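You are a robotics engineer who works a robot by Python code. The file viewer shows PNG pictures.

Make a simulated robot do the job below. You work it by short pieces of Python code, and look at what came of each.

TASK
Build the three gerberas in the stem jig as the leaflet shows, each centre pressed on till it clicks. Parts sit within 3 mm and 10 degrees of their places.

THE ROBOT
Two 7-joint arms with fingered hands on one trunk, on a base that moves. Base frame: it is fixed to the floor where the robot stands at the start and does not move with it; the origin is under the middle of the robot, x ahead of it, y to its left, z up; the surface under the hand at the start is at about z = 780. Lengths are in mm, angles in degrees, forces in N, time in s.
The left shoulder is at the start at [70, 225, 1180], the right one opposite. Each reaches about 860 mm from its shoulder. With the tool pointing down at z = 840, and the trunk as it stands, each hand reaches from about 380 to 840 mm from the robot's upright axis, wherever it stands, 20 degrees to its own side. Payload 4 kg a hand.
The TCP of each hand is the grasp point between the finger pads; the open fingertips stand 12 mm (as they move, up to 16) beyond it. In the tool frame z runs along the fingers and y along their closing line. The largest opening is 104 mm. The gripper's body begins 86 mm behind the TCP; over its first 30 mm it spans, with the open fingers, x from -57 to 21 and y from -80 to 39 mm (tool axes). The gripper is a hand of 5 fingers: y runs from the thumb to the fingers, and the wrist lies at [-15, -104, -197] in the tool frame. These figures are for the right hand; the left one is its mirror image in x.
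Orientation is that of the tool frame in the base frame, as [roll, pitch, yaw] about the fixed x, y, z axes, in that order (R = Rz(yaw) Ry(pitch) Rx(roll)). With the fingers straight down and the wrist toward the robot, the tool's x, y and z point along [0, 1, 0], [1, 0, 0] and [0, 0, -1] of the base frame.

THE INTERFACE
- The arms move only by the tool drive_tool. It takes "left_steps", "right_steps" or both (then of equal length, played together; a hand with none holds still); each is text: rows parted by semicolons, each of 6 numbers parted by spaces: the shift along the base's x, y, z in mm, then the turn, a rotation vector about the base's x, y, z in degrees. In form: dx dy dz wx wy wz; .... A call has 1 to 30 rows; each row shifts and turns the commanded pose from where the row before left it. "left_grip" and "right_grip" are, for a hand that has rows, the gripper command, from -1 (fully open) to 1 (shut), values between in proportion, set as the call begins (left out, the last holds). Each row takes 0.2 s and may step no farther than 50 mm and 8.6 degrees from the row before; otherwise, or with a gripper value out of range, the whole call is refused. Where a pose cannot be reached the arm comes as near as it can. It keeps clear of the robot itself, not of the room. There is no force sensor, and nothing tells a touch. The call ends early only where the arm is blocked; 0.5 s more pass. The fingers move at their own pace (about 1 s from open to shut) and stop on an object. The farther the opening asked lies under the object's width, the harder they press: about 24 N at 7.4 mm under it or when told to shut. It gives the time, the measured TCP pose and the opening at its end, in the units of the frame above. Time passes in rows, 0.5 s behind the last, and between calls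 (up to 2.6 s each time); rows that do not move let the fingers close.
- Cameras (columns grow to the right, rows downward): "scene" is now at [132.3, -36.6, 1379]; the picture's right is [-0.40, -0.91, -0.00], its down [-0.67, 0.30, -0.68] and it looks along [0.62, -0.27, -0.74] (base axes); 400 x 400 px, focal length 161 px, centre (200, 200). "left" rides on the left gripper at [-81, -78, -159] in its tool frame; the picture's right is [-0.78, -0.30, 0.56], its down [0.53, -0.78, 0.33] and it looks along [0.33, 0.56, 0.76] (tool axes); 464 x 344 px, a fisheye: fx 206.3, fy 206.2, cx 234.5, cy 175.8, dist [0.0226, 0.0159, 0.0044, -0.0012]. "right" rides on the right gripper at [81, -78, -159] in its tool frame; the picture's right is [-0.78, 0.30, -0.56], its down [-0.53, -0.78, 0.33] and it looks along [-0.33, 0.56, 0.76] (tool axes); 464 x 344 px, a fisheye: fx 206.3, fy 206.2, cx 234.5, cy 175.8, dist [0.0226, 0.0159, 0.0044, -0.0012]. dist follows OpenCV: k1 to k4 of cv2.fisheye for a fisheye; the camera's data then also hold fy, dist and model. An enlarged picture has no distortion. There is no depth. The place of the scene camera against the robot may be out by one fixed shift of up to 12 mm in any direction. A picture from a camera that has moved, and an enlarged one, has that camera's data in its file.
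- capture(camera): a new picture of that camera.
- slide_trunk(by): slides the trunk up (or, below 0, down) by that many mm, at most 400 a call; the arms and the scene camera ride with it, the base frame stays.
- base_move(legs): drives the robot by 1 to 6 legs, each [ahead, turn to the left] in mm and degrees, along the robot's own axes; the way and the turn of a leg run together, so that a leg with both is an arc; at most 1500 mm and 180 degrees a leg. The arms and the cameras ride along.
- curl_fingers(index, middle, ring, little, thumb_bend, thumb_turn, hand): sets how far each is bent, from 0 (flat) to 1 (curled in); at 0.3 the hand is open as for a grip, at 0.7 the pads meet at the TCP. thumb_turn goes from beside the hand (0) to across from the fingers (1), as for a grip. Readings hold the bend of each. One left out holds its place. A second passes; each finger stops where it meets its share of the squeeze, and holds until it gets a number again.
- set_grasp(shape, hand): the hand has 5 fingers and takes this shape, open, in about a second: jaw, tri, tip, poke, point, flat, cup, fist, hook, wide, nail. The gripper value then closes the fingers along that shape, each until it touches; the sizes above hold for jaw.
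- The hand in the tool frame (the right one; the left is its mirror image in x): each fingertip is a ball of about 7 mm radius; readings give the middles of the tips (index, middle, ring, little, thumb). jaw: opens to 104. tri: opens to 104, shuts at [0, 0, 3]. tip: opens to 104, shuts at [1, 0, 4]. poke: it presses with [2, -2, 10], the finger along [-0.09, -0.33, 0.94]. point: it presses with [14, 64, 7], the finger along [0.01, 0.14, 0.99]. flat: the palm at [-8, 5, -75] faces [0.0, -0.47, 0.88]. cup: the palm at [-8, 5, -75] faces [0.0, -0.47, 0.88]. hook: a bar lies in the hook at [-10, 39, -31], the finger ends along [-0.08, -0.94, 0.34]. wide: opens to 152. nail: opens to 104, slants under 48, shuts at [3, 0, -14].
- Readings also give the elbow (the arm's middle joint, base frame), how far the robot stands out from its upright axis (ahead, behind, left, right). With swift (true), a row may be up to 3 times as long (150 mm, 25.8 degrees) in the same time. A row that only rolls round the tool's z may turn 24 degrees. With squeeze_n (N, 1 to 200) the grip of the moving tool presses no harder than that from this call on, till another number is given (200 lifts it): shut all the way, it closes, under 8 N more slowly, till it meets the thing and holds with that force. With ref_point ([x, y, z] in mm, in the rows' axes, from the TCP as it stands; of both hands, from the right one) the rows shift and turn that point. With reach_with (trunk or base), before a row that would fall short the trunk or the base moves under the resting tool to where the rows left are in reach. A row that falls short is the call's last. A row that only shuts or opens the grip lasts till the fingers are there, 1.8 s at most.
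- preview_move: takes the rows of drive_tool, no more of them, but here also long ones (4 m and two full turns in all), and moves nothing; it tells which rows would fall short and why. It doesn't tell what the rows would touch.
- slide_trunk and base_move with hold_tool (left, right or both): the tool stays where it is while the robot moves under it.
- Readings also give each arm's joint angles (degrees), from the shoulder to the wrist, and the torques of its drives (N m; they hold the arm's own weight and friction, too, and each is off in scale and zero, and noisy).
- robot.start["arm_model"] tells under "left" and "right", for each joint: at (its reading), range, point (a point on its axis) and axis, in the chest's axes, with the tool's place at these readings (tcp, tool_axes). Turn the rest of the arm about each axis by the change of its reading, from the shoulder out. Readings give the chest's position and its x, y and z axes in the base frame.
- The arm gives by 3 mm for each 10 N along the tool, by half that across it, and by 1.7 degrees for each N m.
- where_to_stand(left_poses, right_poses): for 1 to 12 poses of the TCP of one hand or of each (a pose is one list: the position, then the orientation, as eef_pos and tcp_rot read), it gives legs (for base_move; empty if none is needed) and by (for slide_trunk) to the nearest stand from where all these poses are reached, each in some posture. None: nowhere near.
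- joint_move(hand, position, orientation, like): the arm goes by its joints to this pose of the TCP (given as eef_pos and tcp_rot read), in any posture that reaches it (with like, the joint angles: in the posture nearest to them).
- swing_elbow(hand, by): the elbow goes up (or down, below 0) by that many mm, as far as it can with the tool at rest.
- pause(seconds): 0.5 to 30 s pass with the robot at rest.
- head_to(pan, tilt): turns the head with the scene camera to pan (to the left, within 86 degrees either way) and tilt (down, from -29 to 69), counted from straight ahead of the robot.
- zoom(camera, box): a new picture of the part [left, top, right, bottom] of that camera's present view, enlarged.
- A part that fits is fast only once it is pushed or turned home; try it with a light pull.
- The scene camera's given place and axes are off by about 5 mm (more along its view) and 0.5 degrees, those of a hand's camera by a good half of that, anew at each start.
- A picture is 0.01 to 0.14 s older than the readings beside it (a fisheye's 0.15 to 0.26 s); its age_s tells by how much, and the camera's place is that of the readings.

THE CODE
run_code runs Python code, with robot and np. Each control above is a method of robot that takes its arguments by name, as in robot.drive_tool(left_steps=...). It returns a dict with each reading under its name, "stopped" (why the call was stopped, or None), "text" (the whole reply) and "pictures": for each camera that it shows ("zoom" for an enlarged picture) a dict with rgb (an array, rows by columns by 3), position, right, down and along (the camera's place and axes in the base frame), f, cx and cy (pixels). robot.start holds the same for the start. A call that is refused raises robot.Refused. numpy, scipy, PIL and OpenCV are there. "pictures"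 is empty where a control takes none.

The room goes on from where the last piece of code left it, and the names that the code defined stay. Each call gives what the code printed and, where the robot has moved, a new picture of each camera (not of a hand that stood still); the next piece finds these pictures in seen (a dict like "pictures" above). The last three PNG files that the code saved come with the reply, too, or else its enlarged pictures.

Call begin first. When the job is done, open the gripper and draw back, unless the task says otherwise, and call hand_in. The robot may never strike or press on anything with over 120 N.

Request:
begin()

```text
The code runs in /workdir/runs/start0.
t: 0.0
left_eef_pos: [610.9, 63.6, 1033.2]
left_tcp_rot: [180.0, 0.0, 90.0]
left_opening: 103.8
left_shape: jaw
left_bend: [0.3, 0.3, 0.3, 0.3, 0.3, 0.97]
left_fingertips: [[-5.8, 58.3, 3.2], [11.0, 58.8, 3.7], [27.9, 59.3, -0.6], [43.1, 57.1, -19.3], [-0.1, -58.3, 2.4]]
left_joint angles: [56.8, 4.5, -31.5, 94.7, 14.6, -109.0, 33.7]
left_joint torques: [16.15, -2.82, 3.31, 3.21, -0.43, 0.79, -0.07]
left_elbow: [354.5, 239.9, 1014.1]
right_eef_pos: [371.2, -353.2, 1106.0]
right_tcp_rot: [180.0, 0.0, 90.0]
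right_opening: 103.4
right_shape: jaw
right_bend: [0.3, 0.3, 0.3, 0.3, 0.3, 0.97]
right_fingertips: [[5.8, 57.9, 3.2], [-11.8, 59.4, 3.6], [-28.6, 58.2, 0.2], [-43.5, 56.8, -19.2], [0.1, -59.1, 1.8]]
right_joint angles: [9.1, 75.9, 30.1, 137.0, 82.5, -100.1, 39.4]
right_joint torques: [4.55, 7.15, 3.44, -0.95, -0.34, 0.71, 0.07]
right_elbow: [95.3, -547.8, 1113.0]
trunk travel left (down, up): [-675.0, 265.0]
robot x, y, heading: [-0.6, 1.0, -0.2]
stands out: [687.0, 270.0, 308.0, 623.0]
chest position: [0.6, -0.4, 1179.0]
chest axes: [[1.0, 0.0, -0.0002], [0.0, 1.0, 0.0002], [0.0002, -0.0002, 1.0]]
head pan, tilt: [-23.9, 47.4]
at 0 s; pictures: scene, right, left
```

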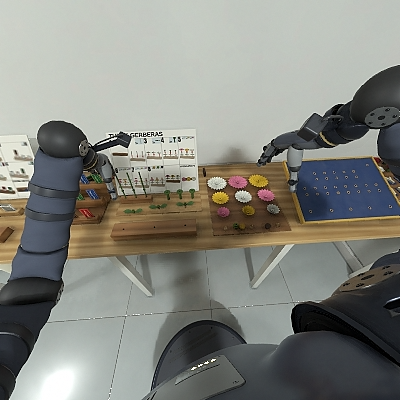

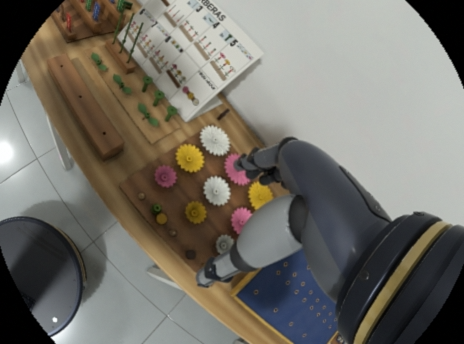

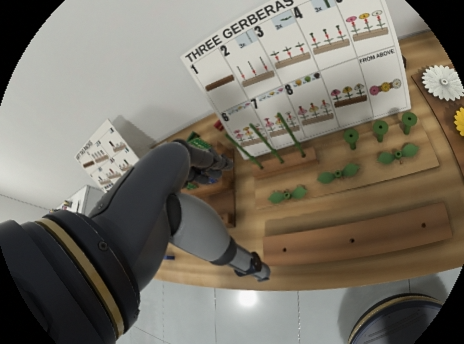

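```python
from PIL import Image
print(robot.start.keys())
print(robot.start['arm_model'])
r=robot.zoom(camera='left',box=[180,0,420,180])
print(r['text'])
z=r['pictures']['zoom']; print({k:(v.shape if k=='rgb' else v) for k,v in z.items()})
r=robot.zoom(camera='scene',box=[100,120,205,225])
r=robot.zoom(camera='scene',box=[195,155,295,255])
```

```text
dict_keys(['stopped', 'text', 't', 'left_eef_pos', 'left_tcp_rot', 'left_opening', 'left_shape', 'left_bend', 'left_fingertips', 'left_joint angles', 'left_joint torques', 'left_elbow', 'right_eef_pos', 'right_tcp_rot', 'right_opening', 'right_shape', 'right_bend', 'right_fingertips', 'right_joint angles', 'right_joint torques', 'right_elbow', 'trunk travel left (down, up)', 'robot x, y, heading', 'stands out', 'chest position', 'chest axes', 'head pan, tilt', 'pictures', 'arm_model'])
{'left': {'at': [56.78, 4.46, -31.46, 94.67, 14.61, -109.04, 33.72], 'range': [[-66.0, 170.0], [-23.0, 147.0], [-147.0, 147.0], [2.0, 144.0], [-164.0, 164.0], [-115.0, 115.0], [-172.0, 172.0]], 'point': [[69.8, 155.2, 0.1], [69.8, 225.2, 0.0], [152.4, 232.9, -54.0], [355.1, 240.4, -166.3], [415.3, 189.0, -103.3], [506.3, 78.4, 51.4], [539.4, 78.4, 7.5]], 'axis': [[0.0, -1.0, 0.0002], [0.5477, 0.0001, 0.8367], [-0.8342, -0.0776, 0.546], [-0.2304, -0.8505, -0.4728], [-0.4315, 0.5248, -0.7338], [-0.4429, -0.8318, -0.3344], [-0.6021, -0.0004, 0.7984]], 'slides': [False, False, False, False, False, False, False], 'tcp': [610.8, 63.5, -145.8], 'tool_axes': [[-0.0003, 1.0, 0.0002], [1.0, 0.0003, 0.0004], [0.0004, 0.0002, -1.0]]}, 'right': {'at': [9.13, 75.85, 30.14, 136.98, 82.51, -100.13, 39.43], 'range': [[-66.0, 170.0], [-23.0, 147.0], [-147.0, 147.0], [2.0, 144.0], [-164.0, 164.0], [-115.0, 115.0], [-172.0, 172.0]], 'point': [[69.8, -154.8, 0.1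], [69.8, -224.8, 0.1], [73.7, -320.8, -23.8], [98.2, -547.3, -67.1], [159.8, -500.3, -2.0], [265.4, -368.4, 124.0], [298.6, -368.5, 80.1]], 'axis': [[0.0, -1.0, 0.0002], [-0.9873, 0.0, -0.1589], [0.0388, -0.9697, -0.2411], [-0.629, -0.2112, 0.7482], [0.5013, 0.6253, 0.598], [0.5071, -0.7723, 0.3825], [0.602, -0.0001, -0.7985]], 'slides': [False, False, False, False, False, False, False], 'tcp': [369.9, -353.5, -73.2], 'tool_axes': [[0.0, 1.0, -0.0002], [1.0, 0.0, 0.0002], [0.0002, -0.0002, -1.0]]}}
0.90 times; it has an f, cx and cy of its own
{'position': array([ 532.4,  -17.8, 1194.9]), 'right': array([-0.2968, -0.7764, -0.556 ]), 'down': array([-0.7774,  0.5346, -0.3316]), 'along': array([ 0.5547,  0.3338, -0.7621]), 'f': 186.0, 'cx': 64.9, 'cy': 398.7, 'age_s': 0.226, 'rgb': (464, 464, 3)}
at 0 s; pictures: 002_zoom.png, 003_zoom.png, 004_zoom.png
```

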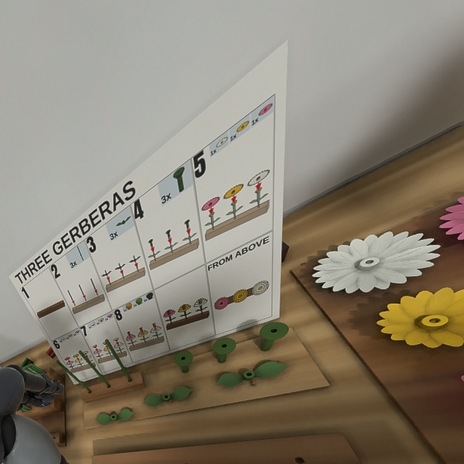

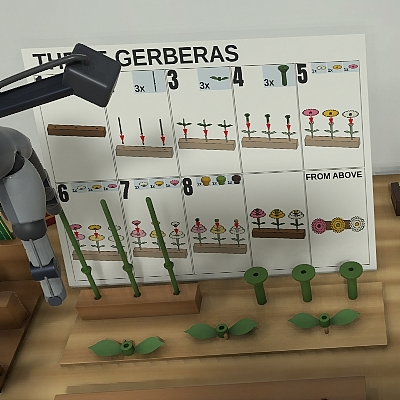

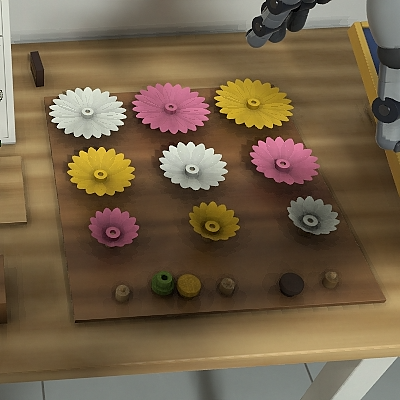

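```python
import cv2, os
from scipy.spatial.transform import Rotation as Rot
np.set_printoptions(precision=2,suppress=True,linewidth=160)
def save(name,rgb,s=1):
    im=Image.fromarray(np.asarray(rgb).astype(np.uint8))
    if s!=1: im=im.resize((int(im.width*s),int(im.height*s)),Image.LANCZOS)
    im.save(name)
def zm(cam,box):
    return robot.zoom(camera=cam,box=[float(b) for b in box])['pictures']['zoom']
def tile(zs,n):
    rows=[]
    ims=[z['rgb'] if isinstance(z,dict) else z for z in zs]
    while len(ims)%n: ims.append(np.zeros_like(ims[0]))
    return np.vstack([np.hstack(ims[i:i+n]) for i in range(0,len(ims),n)])
zs=[zm('left',[x,y,x+80,y+80]) for (x,y) in [(185,30),(255,15),(325,0),(210,90),(275,70),(340,50)]]
save('a.png',tile(zs,3))
zs=[zm('scene',[x,y,x+40,y+40]) for (x,y) in [(105,130),(135,130),(162,130),(110,160),(140,160),(162,160)]]
save('b.png',tile(zs,3))
```

```text
at 0 s; pictures: a.png, b.png
```

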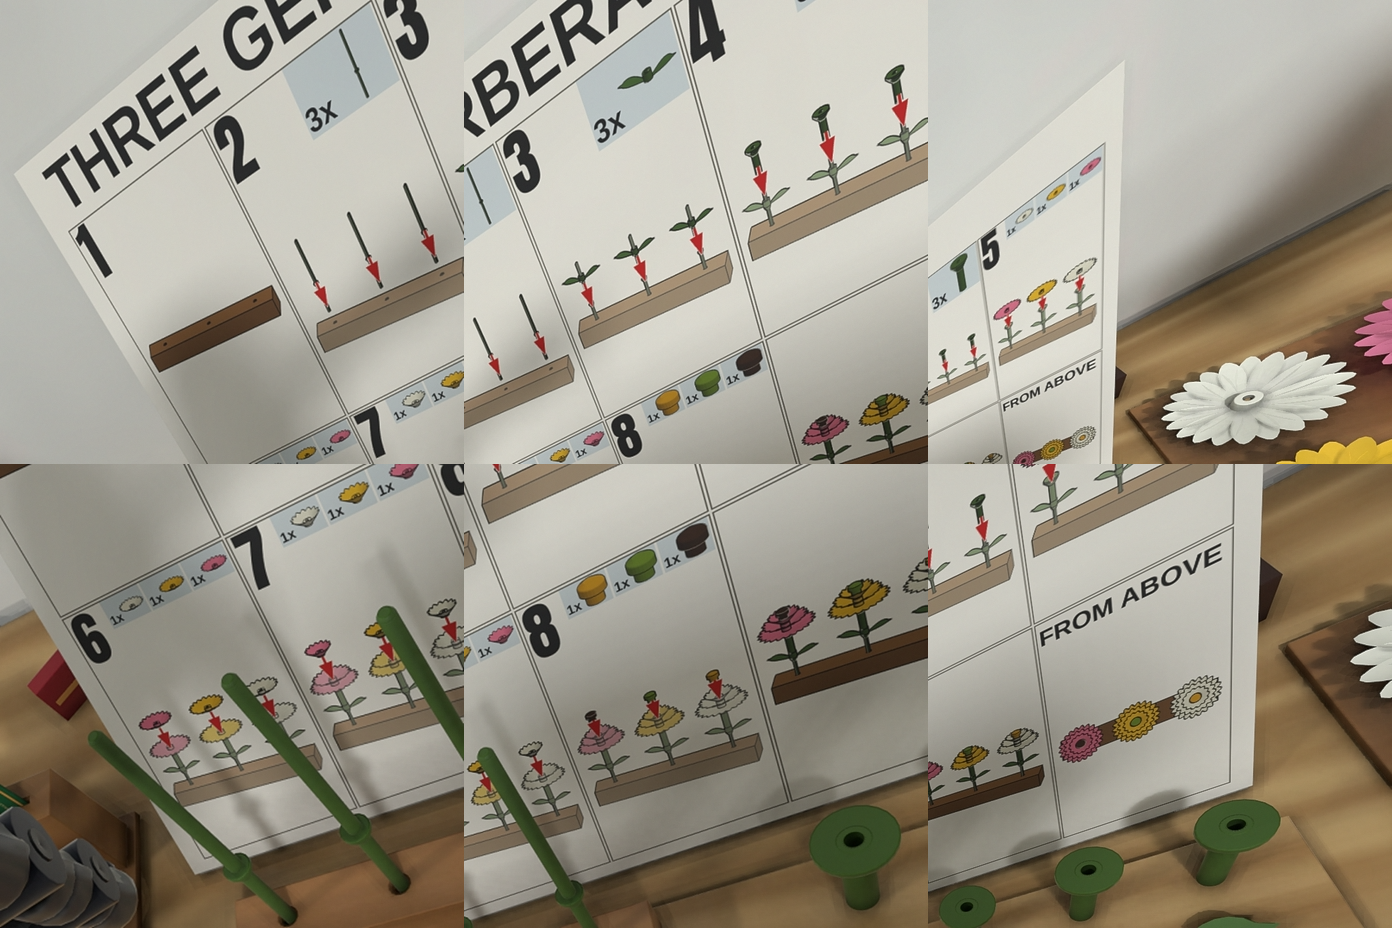

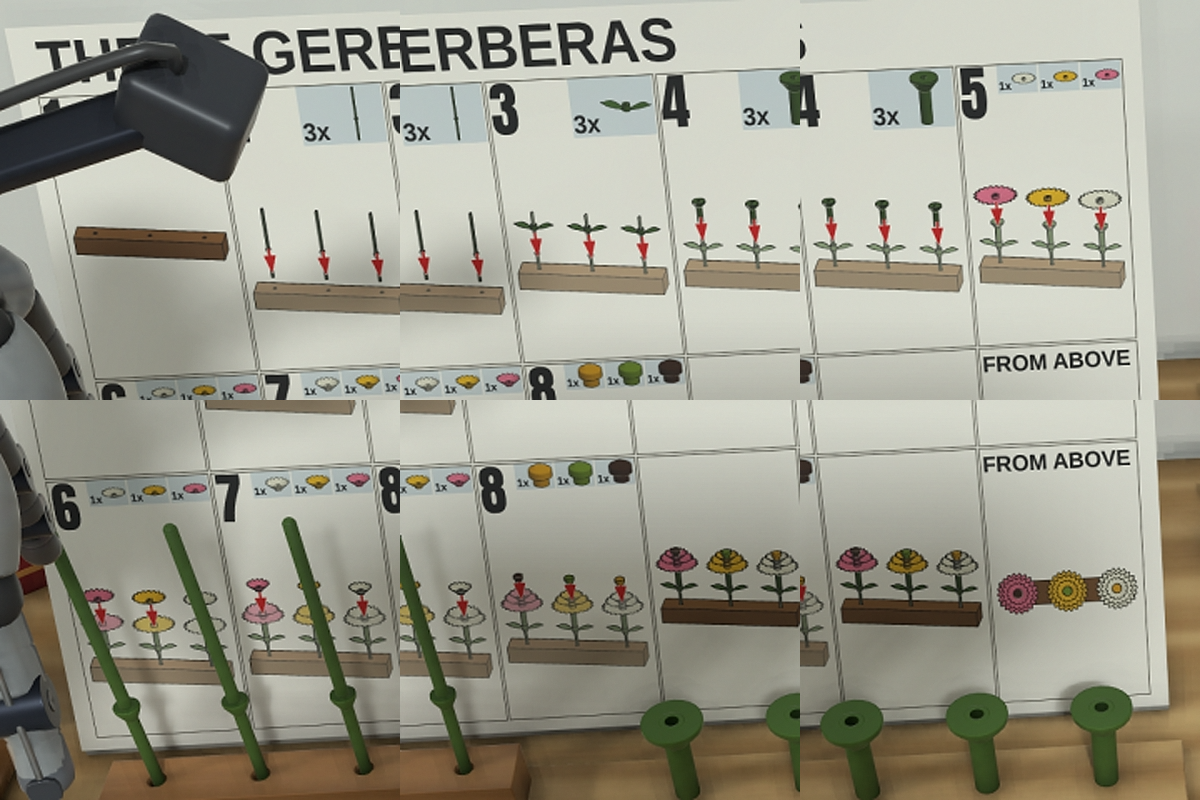

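```python
zs=[zm('scene',[x,y,x+34,y+34]) for (x,y) in [(218,212),(252,210),(205,168),(240,168),(208,190),(245,188)]]
save('a.png',tile(zs,3))
zs=[zm('left',[x,y,x+70,y+70]) for (x,y) in [(255,160),(305,135),(365,110),(255,215),(320,205),(385,190)]]
save('b.png',tile(zs,3))
zs=[zm('right',[x,y,x+60,y+60]) for (x,y) in [(130,180),(155,215),(145,140)]]
save('c.png',tile(zs,3))
```

```text
at 0 s; pictures: a.png, b.png, c.png
```

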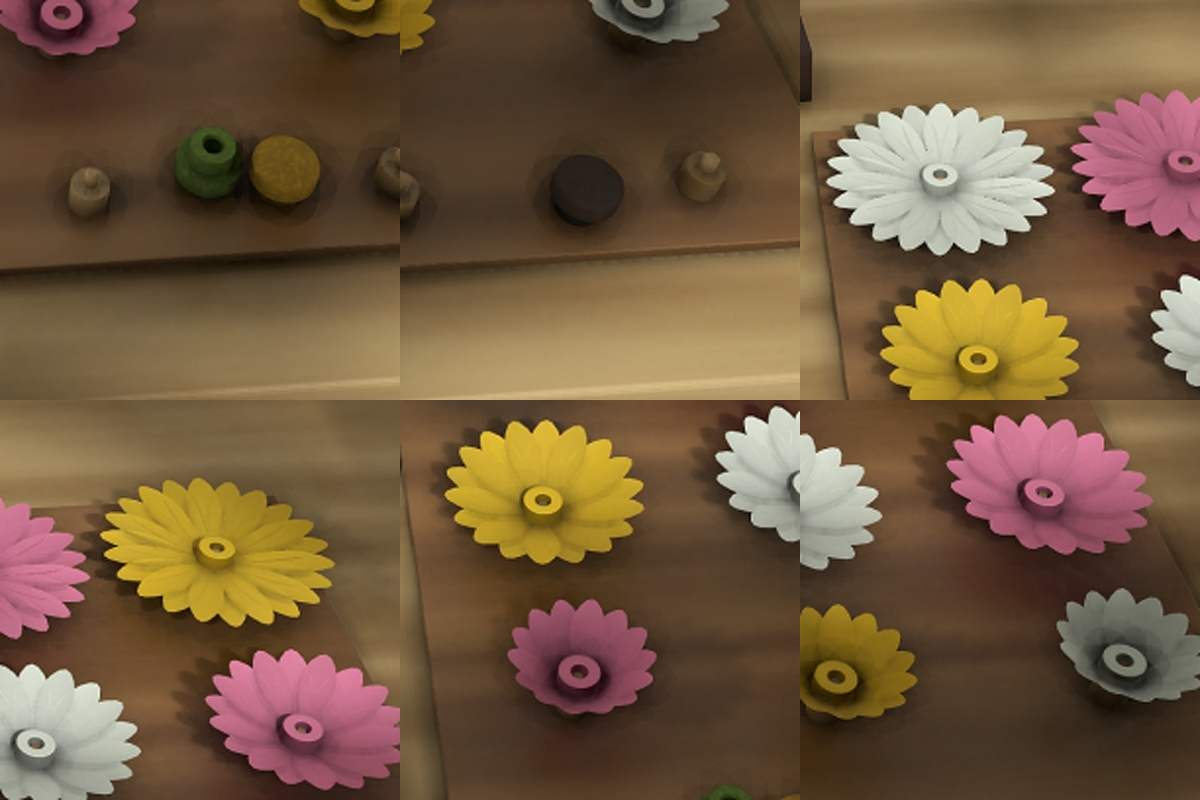

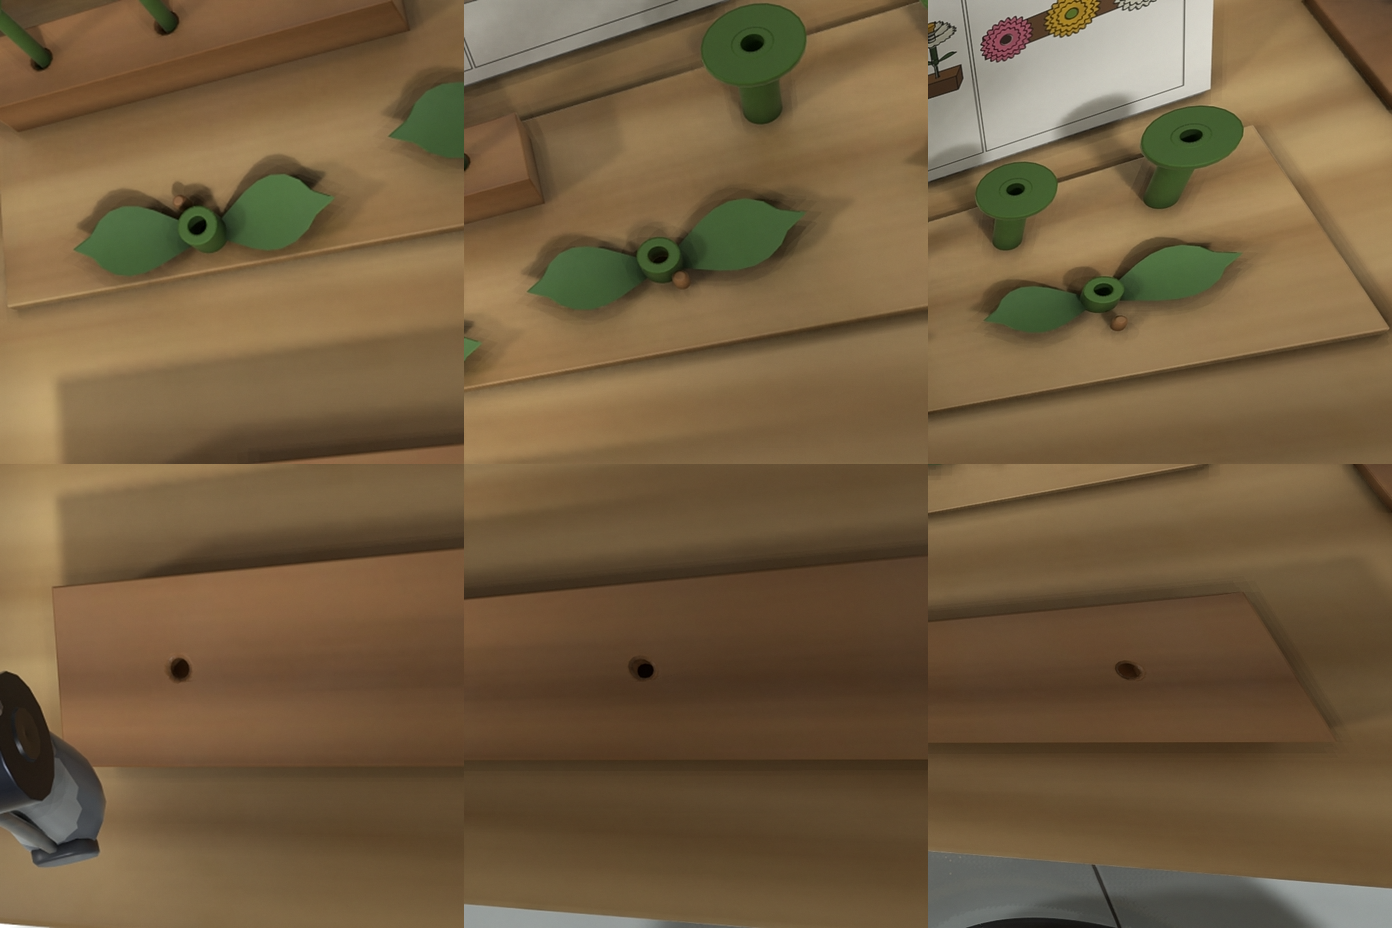

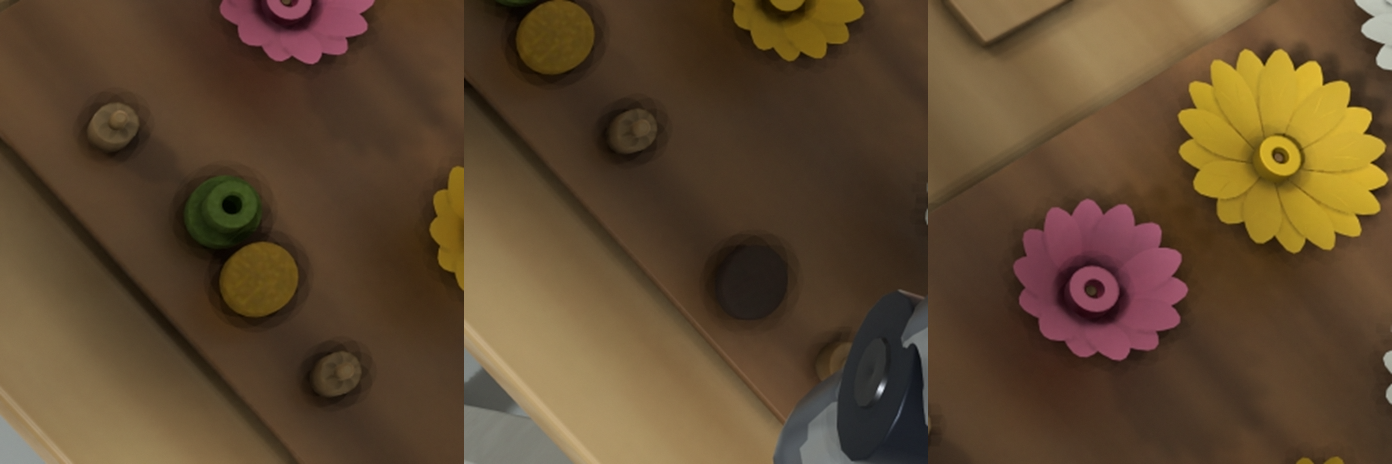

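```python
DIST=np.array([0.0226,0.0159,0.0044,-0.0012])
def camR(p):
    M=np.array([p['right'],p['down'],p['along']],float).T
    U,_,Vt=np.linalg.svd(M); return U@Vt
def ray(p,u,v):
    x=(u-p['cx'])/p['f']; y=(v-p['cy'])/p.get('fy',p['f'])
    if p.get('dist') is not None and 'fish' in str(p.get('model')):
        td=np.hypot(x,y); t=td
        for _ in range(20): t=td/(1+DIST[0]*t**2+DIST[1]*t**4+DIST[2]*t**6+DIST[3]*t**8)
        d=np.array([x/max(td,1e-9)*np.sin(t),y/max(td,1e-9)*np.sin(t),np.cos(t)])
    else: d=np.array([x,y,1.]); d/=np.linalg.norm(d)
    return np.array(p['position'],float),camR(p)@d
def proj(p,P):
    q=camR(p).T@(np.array(P,float)-p['position'])
    if p.get('dist') is not None and 'fish' in str(p.get('model')):
        r=np.hypot(q[0],q[1]); t=np.arctan2(r,q[2]); td=t*(1+DIST[0]*t**2+DIST[1]*t**4+DIST[2]*t**6+DIST[3]*t**8)
        return np.array([p['cx']+p['f']*td*q[0]/r,p['cy']+p.get('fy',p['f'])*td*q[1]/r])
    return np.array([p['cx']+p['f']*q[0]/q[2],p['cy']+p['f']*q[1]/q[2]])
def tri(rays):
    A=np.zeros((3,3));b=np.zeros(3)
    for o,d in rays:
        M=np.eye(3)-np.outer(d,d);A+=M;b+=M@o
    P=np.linalg.solve(A,b)
    return P,np.array([np.linalg.norm(np.cross(P-o,d)) for o,d in rays])
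def onz(r,z):
    o,d=r; return o+d*(z-o[2])/d[2]
S=robot.start['pictures']
for k in S: print(k,{a:b for a,b in S[k].items() if a!='rgb'})
print(tri([ray(S['left'],285,249),ray(S['right'],62,65),ray(S['scene'],125,229)]))
print(tri([ray(S['left'],352,240),ray(S['right'],77,97),ray(S['scene'],155,227)]))
print(tri([ray(S['left'],423,225),ray(S['right'],102,135),ray(S['scene'],185,225)]))
for n,(a,b) in dict(Lw=((214,139),(217,183)),Lp=((238,167),(238,182)),My=((190,158),(220,198)),Sp=((165,177),(223,213)),g=((159,209),(235.7,225.5))).items():
    print(n,tri([ray(S['right'],*a),ray(S['scene'],*b)]))
print(zs[0].keys(),{k:v for k,v in zs[0].items() if k!='rgb'})
```

```text
scene {'position': array([ 132.3,  -36.6, 1379. ]), 'right': array([-0.4 , -0.91, -0.  ]), 'down': array([-0.67,  0.3 , -0.68]), 'along': array([ 0.62, -0.27, -0.74]), 'f': 160.9, 'cx': 200.0, 'cy': 200.0, 'age_s': 0.141}
right {'position': array([ 291.8, -273.8, 1266.6]), 'right': array([ 0.3 , -0.78,  0.56]), 'down': array([-0.78, -0.53, -0.33]), 'along': array([ 0.56, -0.33, -0.76]), 'f': 206.3, 'cx': 234.5, 'cy': 175.8, 'fy': 206.2, 'dist': array([ 0.02,  0.02,  0.  , -0.  ]), 'model': 'fisheye', 'age_s': 0.21}
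left {'position': array([ 532.4,  -17.8, 1194.9]), 'right': array([-0.3 , -0.78, -0.56]), 'down': array([-0.78,  0.53, -0.33]), 'along': array([ 0.55,  0.33, -0.76]), 'f': 206.3, 'cx': 234.5, 'cy': 175.8, 'fy': 206.2, 'dist': array([ 0.02,  0.02,  0.  , -0.  ]), 'model': 'fisheye', 'age_s': 0.226}
(array([595.28, 105.67, 814.12]), array([ 5.27,  8.15, 10.58]))
(array([549.27,  -9.82, 815.26]), array([8.62, 9.49, 7.7 ]))
(array([ 507.68, -128.42,  811.89]), array([7.45, 8.13, 5.28]))
Lw (array([ 662.6 , -363.26,  839.52]), array([4.29, 4.29]))
Lp (array([ 619.4 , -456.36,  850.11]), array([6.62, 6.62]))
My (array([ 577.29, -334.82,  823.41]), array([4.37, 4.37]))
Sp (array([ 497.58, -306.11,  816.3 ]), array([4.98, 4.98]))
g (array([ 430.05, -333.14,  792.75]), array([4.88, 4.88]))
dict_keys(['position', 'right', 'down', 'along', 'f', 'cx', 'cy', 'age_s', 'rgb']) {'position': array([ 291.8, -273.8, 1266.6]), 'right': array([ 0.3 , -0.78,  0.56]), 'down': array([-0.78, -0.53, -0.33]), 'along': array([ 0.56, -0.33, -0.76]), 'f': 1325.8, 'cx': 753.7, 'cy': -13.3, 'age_s': 0.21}
at 0 s; pictures: none, as the robot has not moved
```

```python
import time
t0=time.time()
zs=[zm('left',[332,82,372,122]),zm('left',[362,68,407,113]),zm('left',[265,38,315,88]),zm('left',[305,18,355,68])]
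print(time.time()-t0)
save('a.png',tile(zs,2),1.4)
zs=[zm('left',[160,120,280,290]),zm('right',[180,120,300,290])]
save('b.png',tile(zs,2),1.4)
```

```text
2.394707202911377
at 0 s; pictures: a.png, b.png
```

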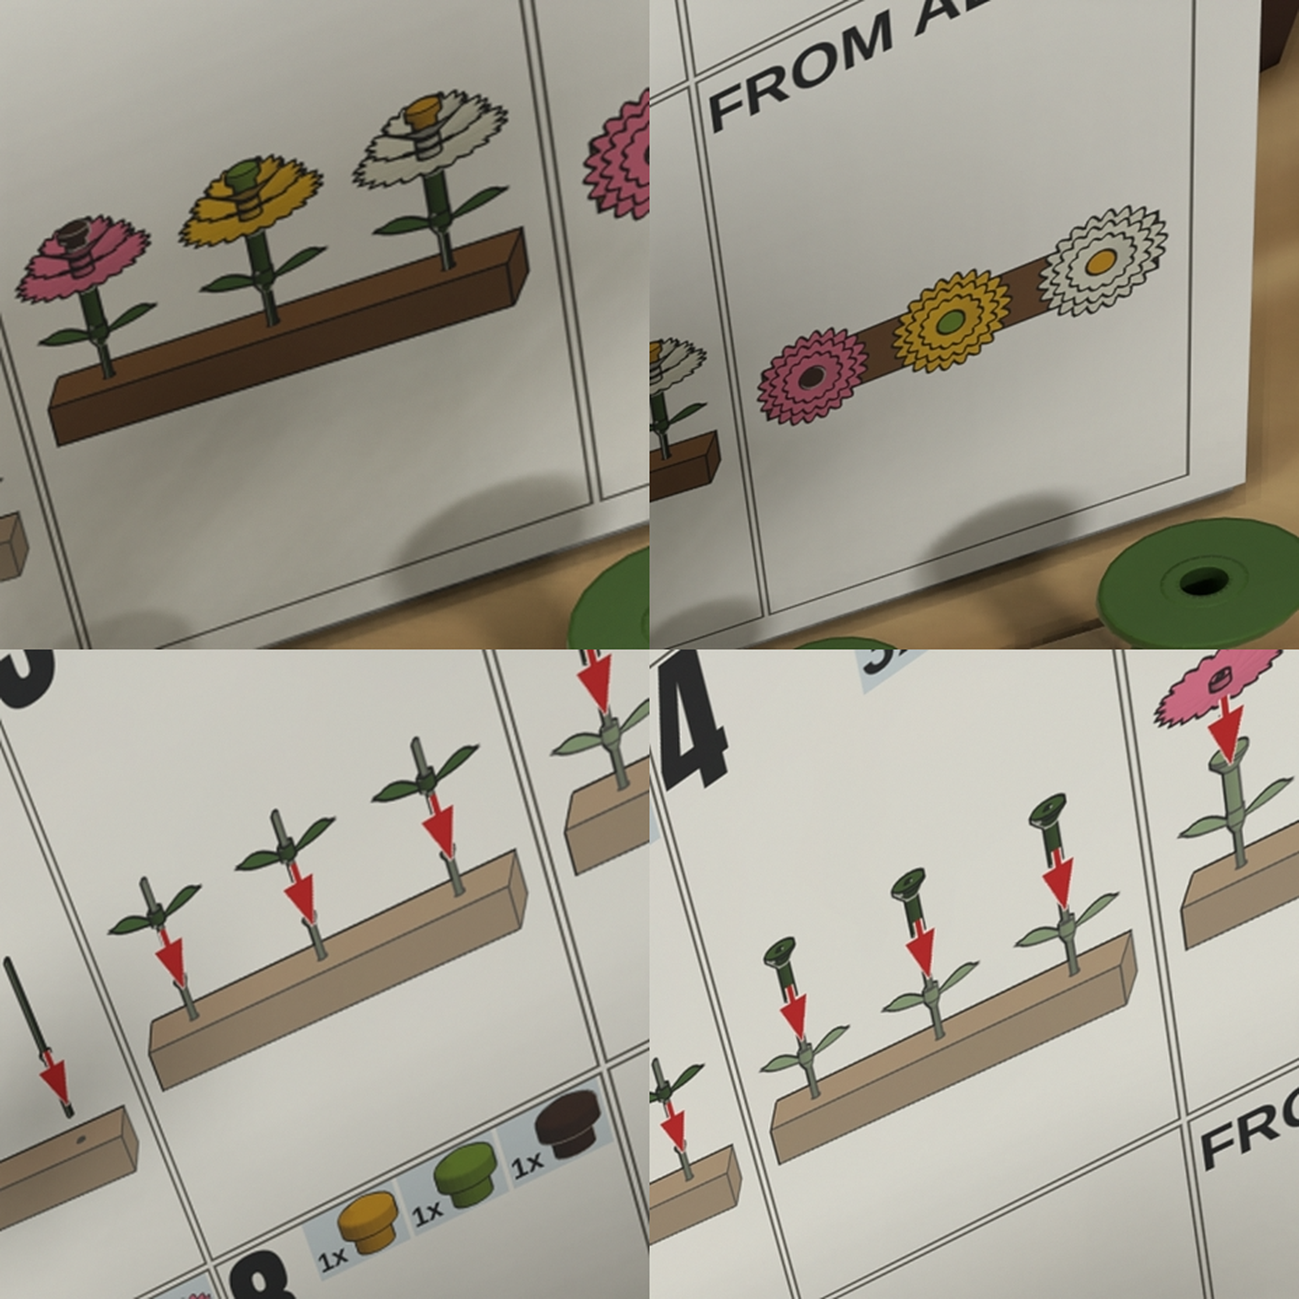

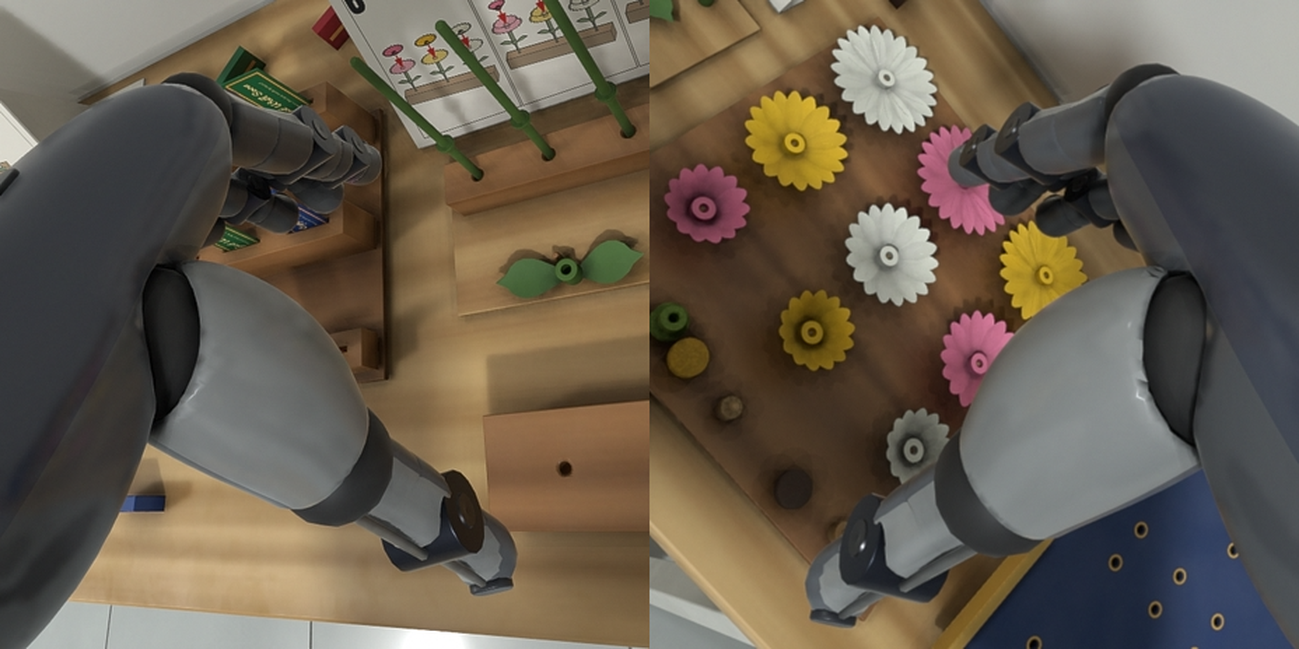

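```python
def RR(rpy): return Rot.from_euler('xyz',rpy,degrees=True).as_matrix()
def rv(v): return Rot.from_rotvec(np.array(v,float),degrees=True).as_matrix()
def rpy(R): return Rot.from_matrix(R).as_euler('xyz',degrees=True)
def rvec(R): return Rot.from_matrix(R).as_rotvec(degrees=True)
ST={'r':robot.start}
def upd(r):
    if 'left_eef_pos' in r and 'right_eef_pos' in r: ST['r']=r
    else: ST['r']={**ST['r'],**r}
    if r.get('stopped'): print('STOPPED',r['stopped'])
    return r
def pose(h): return np.array(ST['r'][h+'_eef_pos'],float),RR(ST['r'][h+'_tcp_rot'])
CMD={h:list(pose(h)) for h in ('left','right')}
def sync(h): CMD[h]=list(pose(h))
def rows_to(p0,R0,p1,R1,step,rstep):
    d=np.array(p1,float)-p0; w=rvec(R1@R0.T)
    n=max(1,int(np.ceil(max(np.linalg.norm(d)/step,np.linalg.norm(w)/rstep)-1e-6)))
    return [np.r_[d,w]/n]*n
def fmt(rows): return '; '.join(' '.join('%.4f'%x for x in r) for r in rows)
def show(h):
    p,R=pose(h); r=ST['r']
    print(h,'t',r['t'],'pos',p,'err',p-CMD[h][0],'rerr',rvec(R@CMD[h][1].T),'open',r[h+'_opening'],'q',np.round(r[h+'_joint angles']))
def move(h,p=None,R=None,d=None,grip=None,step=30,rstep=6,sq=None,hold=0,quiet=False,**kw):
    p0,R0=CMD[h]
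    p1=p0.copy() if p is None else np.array(p,float)
    if d is not None: p1=p1+np.array(d,float)
    R1=R0 if R is None else R
    rows=rows_to(p0,R0,p1,R1,step,rstep)+[np.zeros(6)]*hold
    for i in range(0,len(rows),30):
        a={h+'_steps':fmt(rows[i:i+30])}
        if grip is not None: a[h+'_grip']=float(grip)
        if sq is not None: a['squeeze_n']=sq
        r=upd(robot.drive_tool(**a,**kw))
        if r.get('stopped'):
            print(r['text'][:600]); sync(h); show(h); raise RuntimeError('stopped')
    CMD[h]=[p1,R1]
    if not quiet: show(h)
    return r
def prev(h,wps):
    p0,R0=CMD[h]; rows=[]
    for p,R in wps:
        rows.append(np.r_[np.array(p,float)-p0,rvec(R@R0.T)]); p0=np.array(p,float);R0=R
    r=robot.preview_move(**{h+'_steps':fmt(rows)}); print(r['text']); return r
RD=RR([180,0,90])
r=move('left',d=[-60,40,0]); print(r['text'])
r=move('left',d=[0,0,0])
r=move('left',d=[0,0,0])
r=move('left',d=[0,1,0])
r=move('left',d=[0,1,0])
r=move('left',d=[0,1,0])
```

```text
left t 1.1 pos [ 549.9  102.3 1034.3] err [-1.  -1.3  1.1] rerr [-0.  -0.1  0. ] open 103.8 q [  54.   16.  -34.  111.   25. -115.   42.]
t: 1.1
left_eef_pos: [549.9, 102.3, 1034.3]
left_tcp_rot: [179.9, 0.0, 90.0]
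left_opening: 103.8
left_shape: jaw
left_bend: [0.3, 0.3, 0.3, 0.3, 0.3, 0.97]
left_fingertips: [[-5.8, 58.3, 3.2], [11.0, 58.8, 3.7], [27.9, 59.3, -0.6], [43.1, 57.1, -19.3], [-0.1, -58.3, 2.4]]
left_joint angles: [54.1, 15.5, -34.1, 111.4, 24.6, -115.3, 41.6]
left_joint torques: [15.05, -2.3, 4.12, 1.72, -0.41, 0.62, -0.12]
left_elbow: [339.0, 304.9, 1001.7]
right_eef_pos: [371.2, -353.1, 1106.0]
right_tcp_rot: [180.0, 0.0, 90.0]
right_opening: 103.4
right_shape: jaw
right_bend: [0.3, 0.3, 0.3, 0.3, 0.3, 0.97]
right_fingertips: [[5.8, 57.9, 3.2], [-11.8, 59.4, 3.6], [-28.6, 58.2, 0.2], [-43.5, 56.8, -19.2], [0.1, -59.1, 1.8]]
right_joint angles: [9.1, 75.9, 30.1, 136.9, 82.5, -100.1, 39.4]
right_joint torques: [4.76, 7.96, 3.44, -0.55, -0.38, 0.66, 0.12]
right_elbow: [95.3, -547.8, 1113.0]
left joints allow a turn about the tool's z of: [210.0, -130.0]
trunk travel left (down, up): [-675.0, 265.0]
robot x, y, heading: [-0.6, 1.0, -0.2]
stands out: [627.0, 270.0, 374.0, 623.0]
chest position: [0.4, -0.1, 1178.8]
chest axes: [[1.0, 0.0, 0.0], [0.0, 1.0, -0.0001], [0.0, 0.0001, 1.0]]
head pan, tilt: [-23.9, 47.4]
left t 1.4 pos [ 550.4  101.9 1034.5] err [-0.5 -1.7  1.3] rerr [0. 0. 0.] open 103.8 q [  54.   16.  -34.  111.   25. -115.   42.]
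left t 1.7 pos [ 549.6  102.4 1034. ] err [-1.3 -1.2  0.8] rerr [0. 0. 0.] open 103.8 q [  54.   15.  -34.  111.   25. -115.   42.]
left t 2.3 pos [ 551.2  103.3 1034. ] err [ 0.3 -1.3  0.8] rerr [ 0.1 -0.   0. ] open 103.8 q [  55.   17.  -35.  111.   26. -115.   43.]
left t 2.7 pos [ 551.1  106.4 1032.5] err [ 0.2  0.8 -0.7] rerr [-0.  -0.   0.1] open 103.8 q [  56.   18.  -36.  111.   28. -114.   44.]
left t 3.4 pos [ 551.8  106.6 1033.2] err [0.9 0.  0. ] rerr [ 0.1 -0.   0. ] open 103.8 q [  57.   20.  -38.  111.   30. -113.   46.]
at 3 s; pictures: scene, left
```

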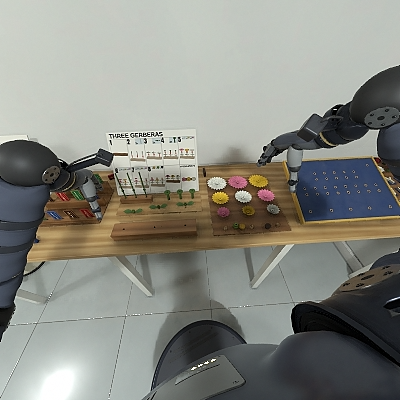

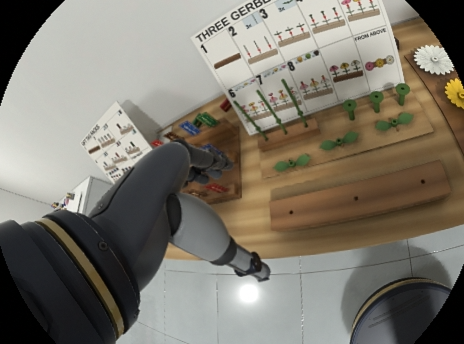

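```python
r=upd(robot.slide_trunk(by=100)); 
for h in CMD: sync(h); show(h)
def cap(cam): return robot.capture(camera=cam)['pictures'][cam]
p=cap('left'); q=cap('right'); s=cap('scene')
print(p['position'],s['position'])
AM=robot.start['arm_model']
def fk(h,q):
    m=AM[h]; T=np.eye(4)
    for i in range(7):
        a=np.array(m['axis'][i]); a=a/np.linalg.norm(a); c=np.array(m['point'][i])
        Ri=rv(a*(q[i]-m['at'][i])); Ti=np.eye(4); Ti[:3,:3]=Ri; Ti[:3,3]=c-Ri@c; T=T@Ti
    Rt=np.array(m['tool_axes']).T
    return T[:3,:3]@np.array(m['tcp'])+T[:3,3], T[:3,:3]@Rt
for h in CMD:
    P,R=fk(h,ST['r'][h+'_joint angles']); print(P+ST['r']['chest position'],rpy(R))
from scipy.optimize import least_squares
def ik(h,P,R,q0=None,cz=None):
    m=AM[h]; rg=np.array(m['range']); c=np.array(ST['r']['chest position'],float)
    if cz is not None: c[2]=cz
    q0=np.array(ST['r'][h+'_joint angles'] if q0 is None else q0,float)
    mid=rg.mean(1); hw=(rg[:,1]-rg[:,0])/2
    def f(q):
        p,r=fk(h,q); return np.r_[p+c-P,rvec(r@R.T)*5,0.5*((q-mid)/hw)**3]
    s=least_squares(f,np.clip(q0,rg[:,0]+1,rg[:,1]-1),bounds=(rg[:,0],rg[:,1]))
    return np.round(s.x),round(float(np.linalg.norm(s.fun[:6])),1),round(float(np.min(np.minimum(s.x-rg[:,0],rg[:,1]-s.x))))
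for cz in (1179,1279,1379):
  print(cz)
  for h,P in [('left',[595,105,940]),('left',[508,-128,940]),('left',[700,-100,800]),('left',[740,60,900]),('right',[595,105,940]),('right',[508,-128,940]),('right',[430,-333,790]),('right',[660,-363,810]),('right',[580,-560,810])]:
    print(h,P,ik(h,np.array(P),RD,cz=cz))
```

```text
left t 5.2 pos [ 551.   105.4 1132.9] err [0. 0. 0.] rerr [0. 0. 0.] open 103.8 q [  57.   20.  -38.  111.   30. -113.   46.]
right t 5.2 pos [ 370.6 -355.  1206.7] err [0. 0. 0.] rerr [0. 0. 0.] open 103.4 q [   9.   76.   30.  137.   82. -100.   39.]
[ 472.4   24.4 1293.5] [ 132.6  -36.6 1478.9]
[ 552.1   105.39 1134.68] [179.92  -0.    90.08]
[ 370.54 -353.99 1207.08] [-179.99    0.04   89.97]
1179
left [595, 105, 940] (array([ 82.,  35., -87., 102.,  49., -76.,  71.]), 0.0, 39)
left [508, -128, 940] (array([ 91.,  -2., -99.,  91.,  54., -85.,  98.]), 0.0, 21)
left [700, -100, 800] (array([ 69., -19., -80.,  21.,  37., -52.,  55.]), 0.0, 4)
left [740, 60, 900] (array([ 75.,  10., -76.,  53.,  45., -63.,  47.]), 0.0, 33)
right [595, 105, 940] (array([ 86.,   0., -92.,  77.,  50., -79.,  81.]), 0.0, 23)
right [508, -128, 940] (array([ 84.,  44., -92., 122.,  47., -81.,  82.]), 0.0, 22)
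right [430, -333, 790] (array([ 15.,  76., -48., 123.,  26., -49.,  63.]), 0.0, 21)
right [660, -363, 810] (array([ 50.,  48., -55.,  74.,  50., -51.,  24.]), 0.0, 64)
right [580, -560, 810] (array([ 31.,  60., -27.,  65.,  71., -49., -13.]), 0.0, 63)
1279
left [595, 105, 940] (array([ 63.,  32., -79.,  97.,  33., -73.,  68.]), 0.0, 42)
left [508, -128, 940] (array([ 70.,  -2., -94.,  86.,  33., -86.,  92.]), 0.0, 21)
left [700, -100, 800] (array([ 61., -23., -90.,   9.,  40., -37.,  57.]), 27.4, 0)
left [740, 60, 900] (array([ 66.,   5., -73.,  42.,  38., -53.,  45.]), 0.0, 28)
right [595, 105, 940] (array([ 69.,  -1., -87.,  71.,  33., -77.,  78.]), 0.0, 22)
right [508, -128, 940] (array([ 60.,  42., -82., 117.,  29., -79.,  77.]), 0.0, 27)
right [430, -333, 790] (array([  8.,  65., -49., 109.,  14., -42.,  63.]), 0.0, 35)
right [660, -363, 810] (array([ 41.,  38., -46.,  59.,  45., -42.,  15.]), 0.0, 57)
right [580, -560, 810] (array([ 28.,  44., -12.,  48.,  63., -46., -30.]), 0.0, 46)
1379
left [595, 105, 940] (array([ 45.,  26., -67.,  86.,  19., -66.,  60.]), 0.0, 49)
left [508, -128, 940] (array([ 49.,  -4., -83.,  75.,  12., -80.,  81.]), 0.0, 19)
left [700, -100, 800] (array([ 50., -23., -40.,   7., -18., -28.,  60.]), 72.9, 0)
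left [740, 60, 900] (array([ 62., -10., -66.,   7.,  36., -32.,  33.]), 7.1, 5)
right [595, 105, 940] (array([ 55.,  -5., -82.,  58.,  19., -67.,  74.]), 0.0, 18)
right [508, -128, 940] (array([ 34.,  36., -64., 105.,  12., -72.,  65.]), 0.0, 39)
right [430, -333, 790] (array([  4.,  51., -47.,  89.,   5., -32.,  60.]), 0.0, 55)
right [660, -363, 810] (array([ 42.,  24., -45.,  29.,  56., -26.,  -7.]), 0.0, 27)
right [580, -560, 810] (array([ 43.,  32.,   2.,   7.,  67., -34., -68.]), 9.4, 5)
at 5 s; pictures: scene, right, left
```

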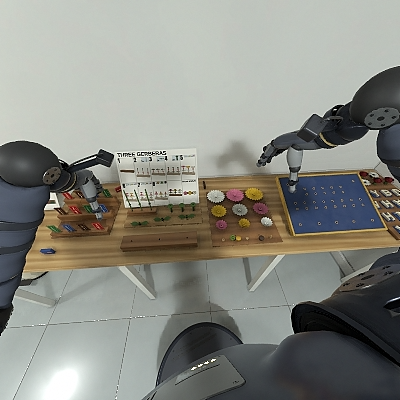

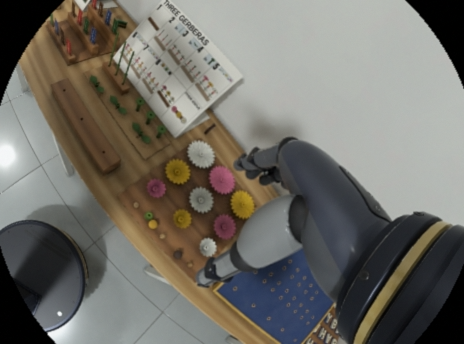

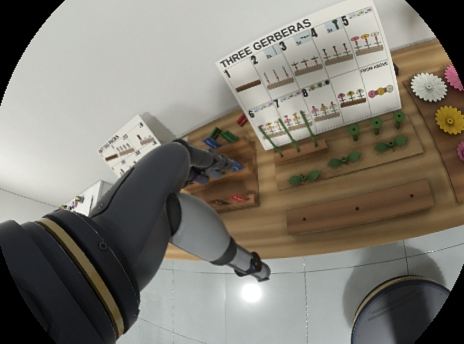

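```python
from PIL import ImageDraw
SZ={'left':(464,344),'right':(464,344),'scene':(400,400)}
def zat(cam,P,mm=None,px=None,full=None):
    f=cap(cam) if full is None else full
    u,v=proj(f,P); 
    if px is None: px=mm*f['f']/np.linalg.norm(np.array(P)-f['position'])*(1.15 if cam!='scene' else 1/np.dot(f['along'],(np.array(P)-f['position'])/np.linalg.norm(np.array(P)-f['position'])))
    W,H=SZ[cam]
    if not(0<u<W and 0<v<H): return None
    l=min(max(u-px/2,0),W-px); t=min(max(v-px/2,0),H-px)
    z=dict(zm(cam,[l,t,l+px,t+px])); z['cam']=cam; z['q']={h:ST['r'][h+'_joint angles'] for h in CMD}
    return z
def projN(p,P):
    q=(np.asarray(P,float)-p['position'])@camR(p)
    if p.get('dist') is not None:
        r=np.hypot(q[...,0],q[...,1]); t=np.arctan2(r,q[...,2]); td=t*(1+DIST[0]*t**2+DIST[1]*t**4+DIST[2]*t**6+DIST[3]*t**8)
        return p['cx']+p['f']*td*q[...,0]/r,p['cy']+p['fy']*td*q[...,1]/r
    return p['cx']+p['f']*q[...,0]/q[...,2],p['cy']+p['f']*q[...,1]/q[...,2]
def rect(p,C,half,N=400,ex=(0,-1,0),ey=(-1,0,0)):
    g=(np.arange(N)+.5-N/2)*2*half/N
    P=np.array(C,float)+g[None,:,None]*np.array(ex,float)+g[:,None,None]*np.array(ey,float)
    u,v=projN(p,P)
    return cv2.remap(p['rgb'],(u-.5).astype(np.float32),(v-.5).astype(np.float32),cv2.INTER_CUBIC)
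F={}
for n,(a,b) in dict(c1=((354,126),(138,104)),c2=((377,120),(148,117)),c3=((399,115),(160,131)),l1=((305,178),(97,84)),l2=((345,161),(118,106)),l3=((391,146),(141,133)),h1=((305,219),(69,94)),h2=((357,209),(82,119)),h3=((412,196),(103,151)),Lw=((428,87),(201,154)),My=((450,121),(178,172))).items():
    F[n],e=tri([ray(p,*a),ray(q,*b)]); print(n,F[n],e)
for n,(a,b) in dict(Lp=((222,179),(235.5,196)),Ly=((243,205),(253.5,193.5)),Mw=((202,200),(240,210.5)),Mp=((224,227),(259.5,208.5)),Sp=((156,188),(221.5,225)),Sy=((182,219),(243.5,223.5)),Sw=((208,247),(266,222))).items():
    F[n]=onz(ray(q,*a),808); print(n,F[n])
ims=[]
for n in F:
    for cam,f in (('left',p),('right',q)):
        z=zat(cam,F[n],px=50,full=f)
        ims.append(rect(z,F[n],25,200) if z else np.zeros((200,200,3),np.uint8))
save('a.png',tile(ims,6))
```

```text
c1 [ 711.19 -114.06  835.93] [12.21 12.21]
c2 [ 688.44 -168.32  838.75] [11.35 11.35]
c3 [ 671.27 -224.83  832.99] [8.55 8.55]
l1 [696.79  57.33 800.41] [0.93 0.93]
l2 [678.85 -53.54 791.74] [1.36 1.36]
l3 [ 642.33 -173.71  792.92] [0.54 0.54]
h1 [609.23 107.21 787.39] [2.24 2.24]
h2 [554.23 -10.76 819.82] [2.5 2.5]
h3 [ 509.52 -126.67  827.31] [3.4 3.4]
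Lw [ 706.28 -378.74  799.43] [3.91 3.91]
My [ 596.   -340.34  804.12] [2.93 2.93]
Lp [ 658.95 -479.64  808.  ]
Ly [ 617.07 -588.11  808.  ]
Mw [ 553.37 -445.42  808.  ]
Mp [ 511.4  -547.61  808.  ]
Sp [ 508.72 -305.56  808.  ]
Sy [ 468.31 -413.42  808.  ]
Sw [ 429.89 -520.43  808.  ]
at 5 s; pictures: a.png
```

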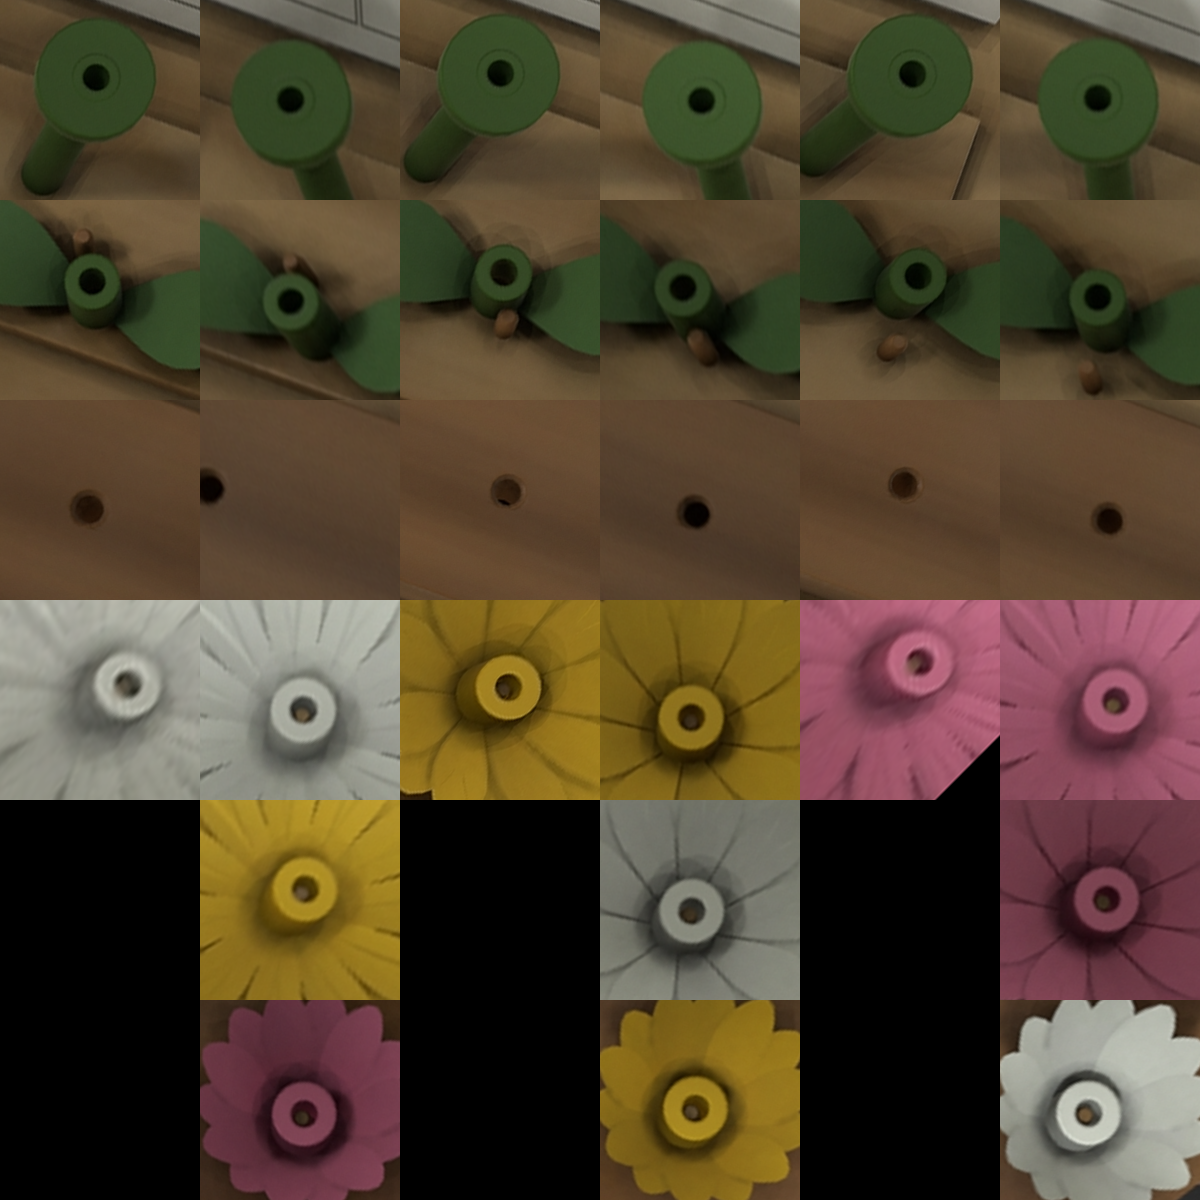

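```python
F['h1']=np.array([595,105,820.]);F['h2']=np.array([552,-11,820.]);F['h3']=np.array([509,-128,820.])
VIEWS=[]
def gather(cam,names=None):
    f=cap(cam); v={'cam':cam,'full':f,'z':{},'q':{h:ST['r'][h+'_joint angles'] for h in CMD}}
    if cam!='scene': v['pose']=pose(cam)
    for n in (names or F):
        d=F[n]-f['position']; d/=np.linalg.norm(d)
        if d@f['along']<0.55: continue
        z=zat(cam,F[n],px=60 if cam!='scene' else 40,full=f)
        if z: v['z'][n]=z
    VIEWS.append(v); print(cam,len(v['z']))
for c in ('left','right','scene'): gather(c)
def Ry_(yaw,tilt=0,side=0):
    # tool down, heading yaw; tilt>0 leans the fingers forward
    return rv([0,0,yaw])@rv([0,-tilt,0])@rv([side,0,0])@RD
for P,R in [([560,60,1000],Ry_(-20)),([520,-60,960],Ry_(-45)),([520,120,930],Ry_(-70,20)),([560,-130,1000],Ry_(-75,10))]:
    print(ik('left',np.array(P),R)); move('left',P,R); gather('left')
move('left',[520,200,1080],Ry_(-20,20))
```

```text
left 9
right 18
scene 18
(array([ 70.,  34., -80., 105.,  45., -69.,  54.]), 0.0, 39)
left t 6.6 pos [ 560.5   59.5 1001.1] err [ 0.5 -0.5  1.1] rerr [ 0.28 -0.1   0.1 ] open 103.8 q [ 46.  23. -48. 105.  31. -85.  34.]
left 11
(array([ 63.,  19., -79.,  97.,  46., -63.,  33.]), 0.0, 42)
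left t 8.1 pos [520.  -59.2 961.7] err [0.  0.8 1.7] rerr [ 0.14 -0.14  0.2 ] open 103.8 q [ 47.  13. -58.  98.  36. -75.  19.]
left 18
(array([ 27.,  40., -35.,  96.,  88., -55., -50.]), 0.0, 48)
left t 10.0 pos [520.1 120.1 931.2] err [0.1 0.1 1.2] rerr [-0.14 -0.48  0.3 ] open 103.8 q [ 32.  44. -43.  97.  92. -48. -50.]
left 18
(array([ 66.,  10., -72.,  76.,  77., -51., -19.]), 0.0, 33)
left t 12.4 pos [ 562.7 -130.  1001.8] err [2.7 0.  1.8] rerr [-0.03  0.1   0.2 ] open 103.8 q [ 58.   7. -60.  76.  68. -60. -22.]
left 16
left t 15.3 pos [ 520.4  200.6 1082.9] err [0.4 0.6 2.9] rerr [-0.32 -0.31  0.2 ] open 103.8 q [ 32.  58. -32. 130.  38. -62.  37.]
at 15 s; pictures: scene, left, 196_zoom.png, 197_zoom.png, 198_zoom.png
```

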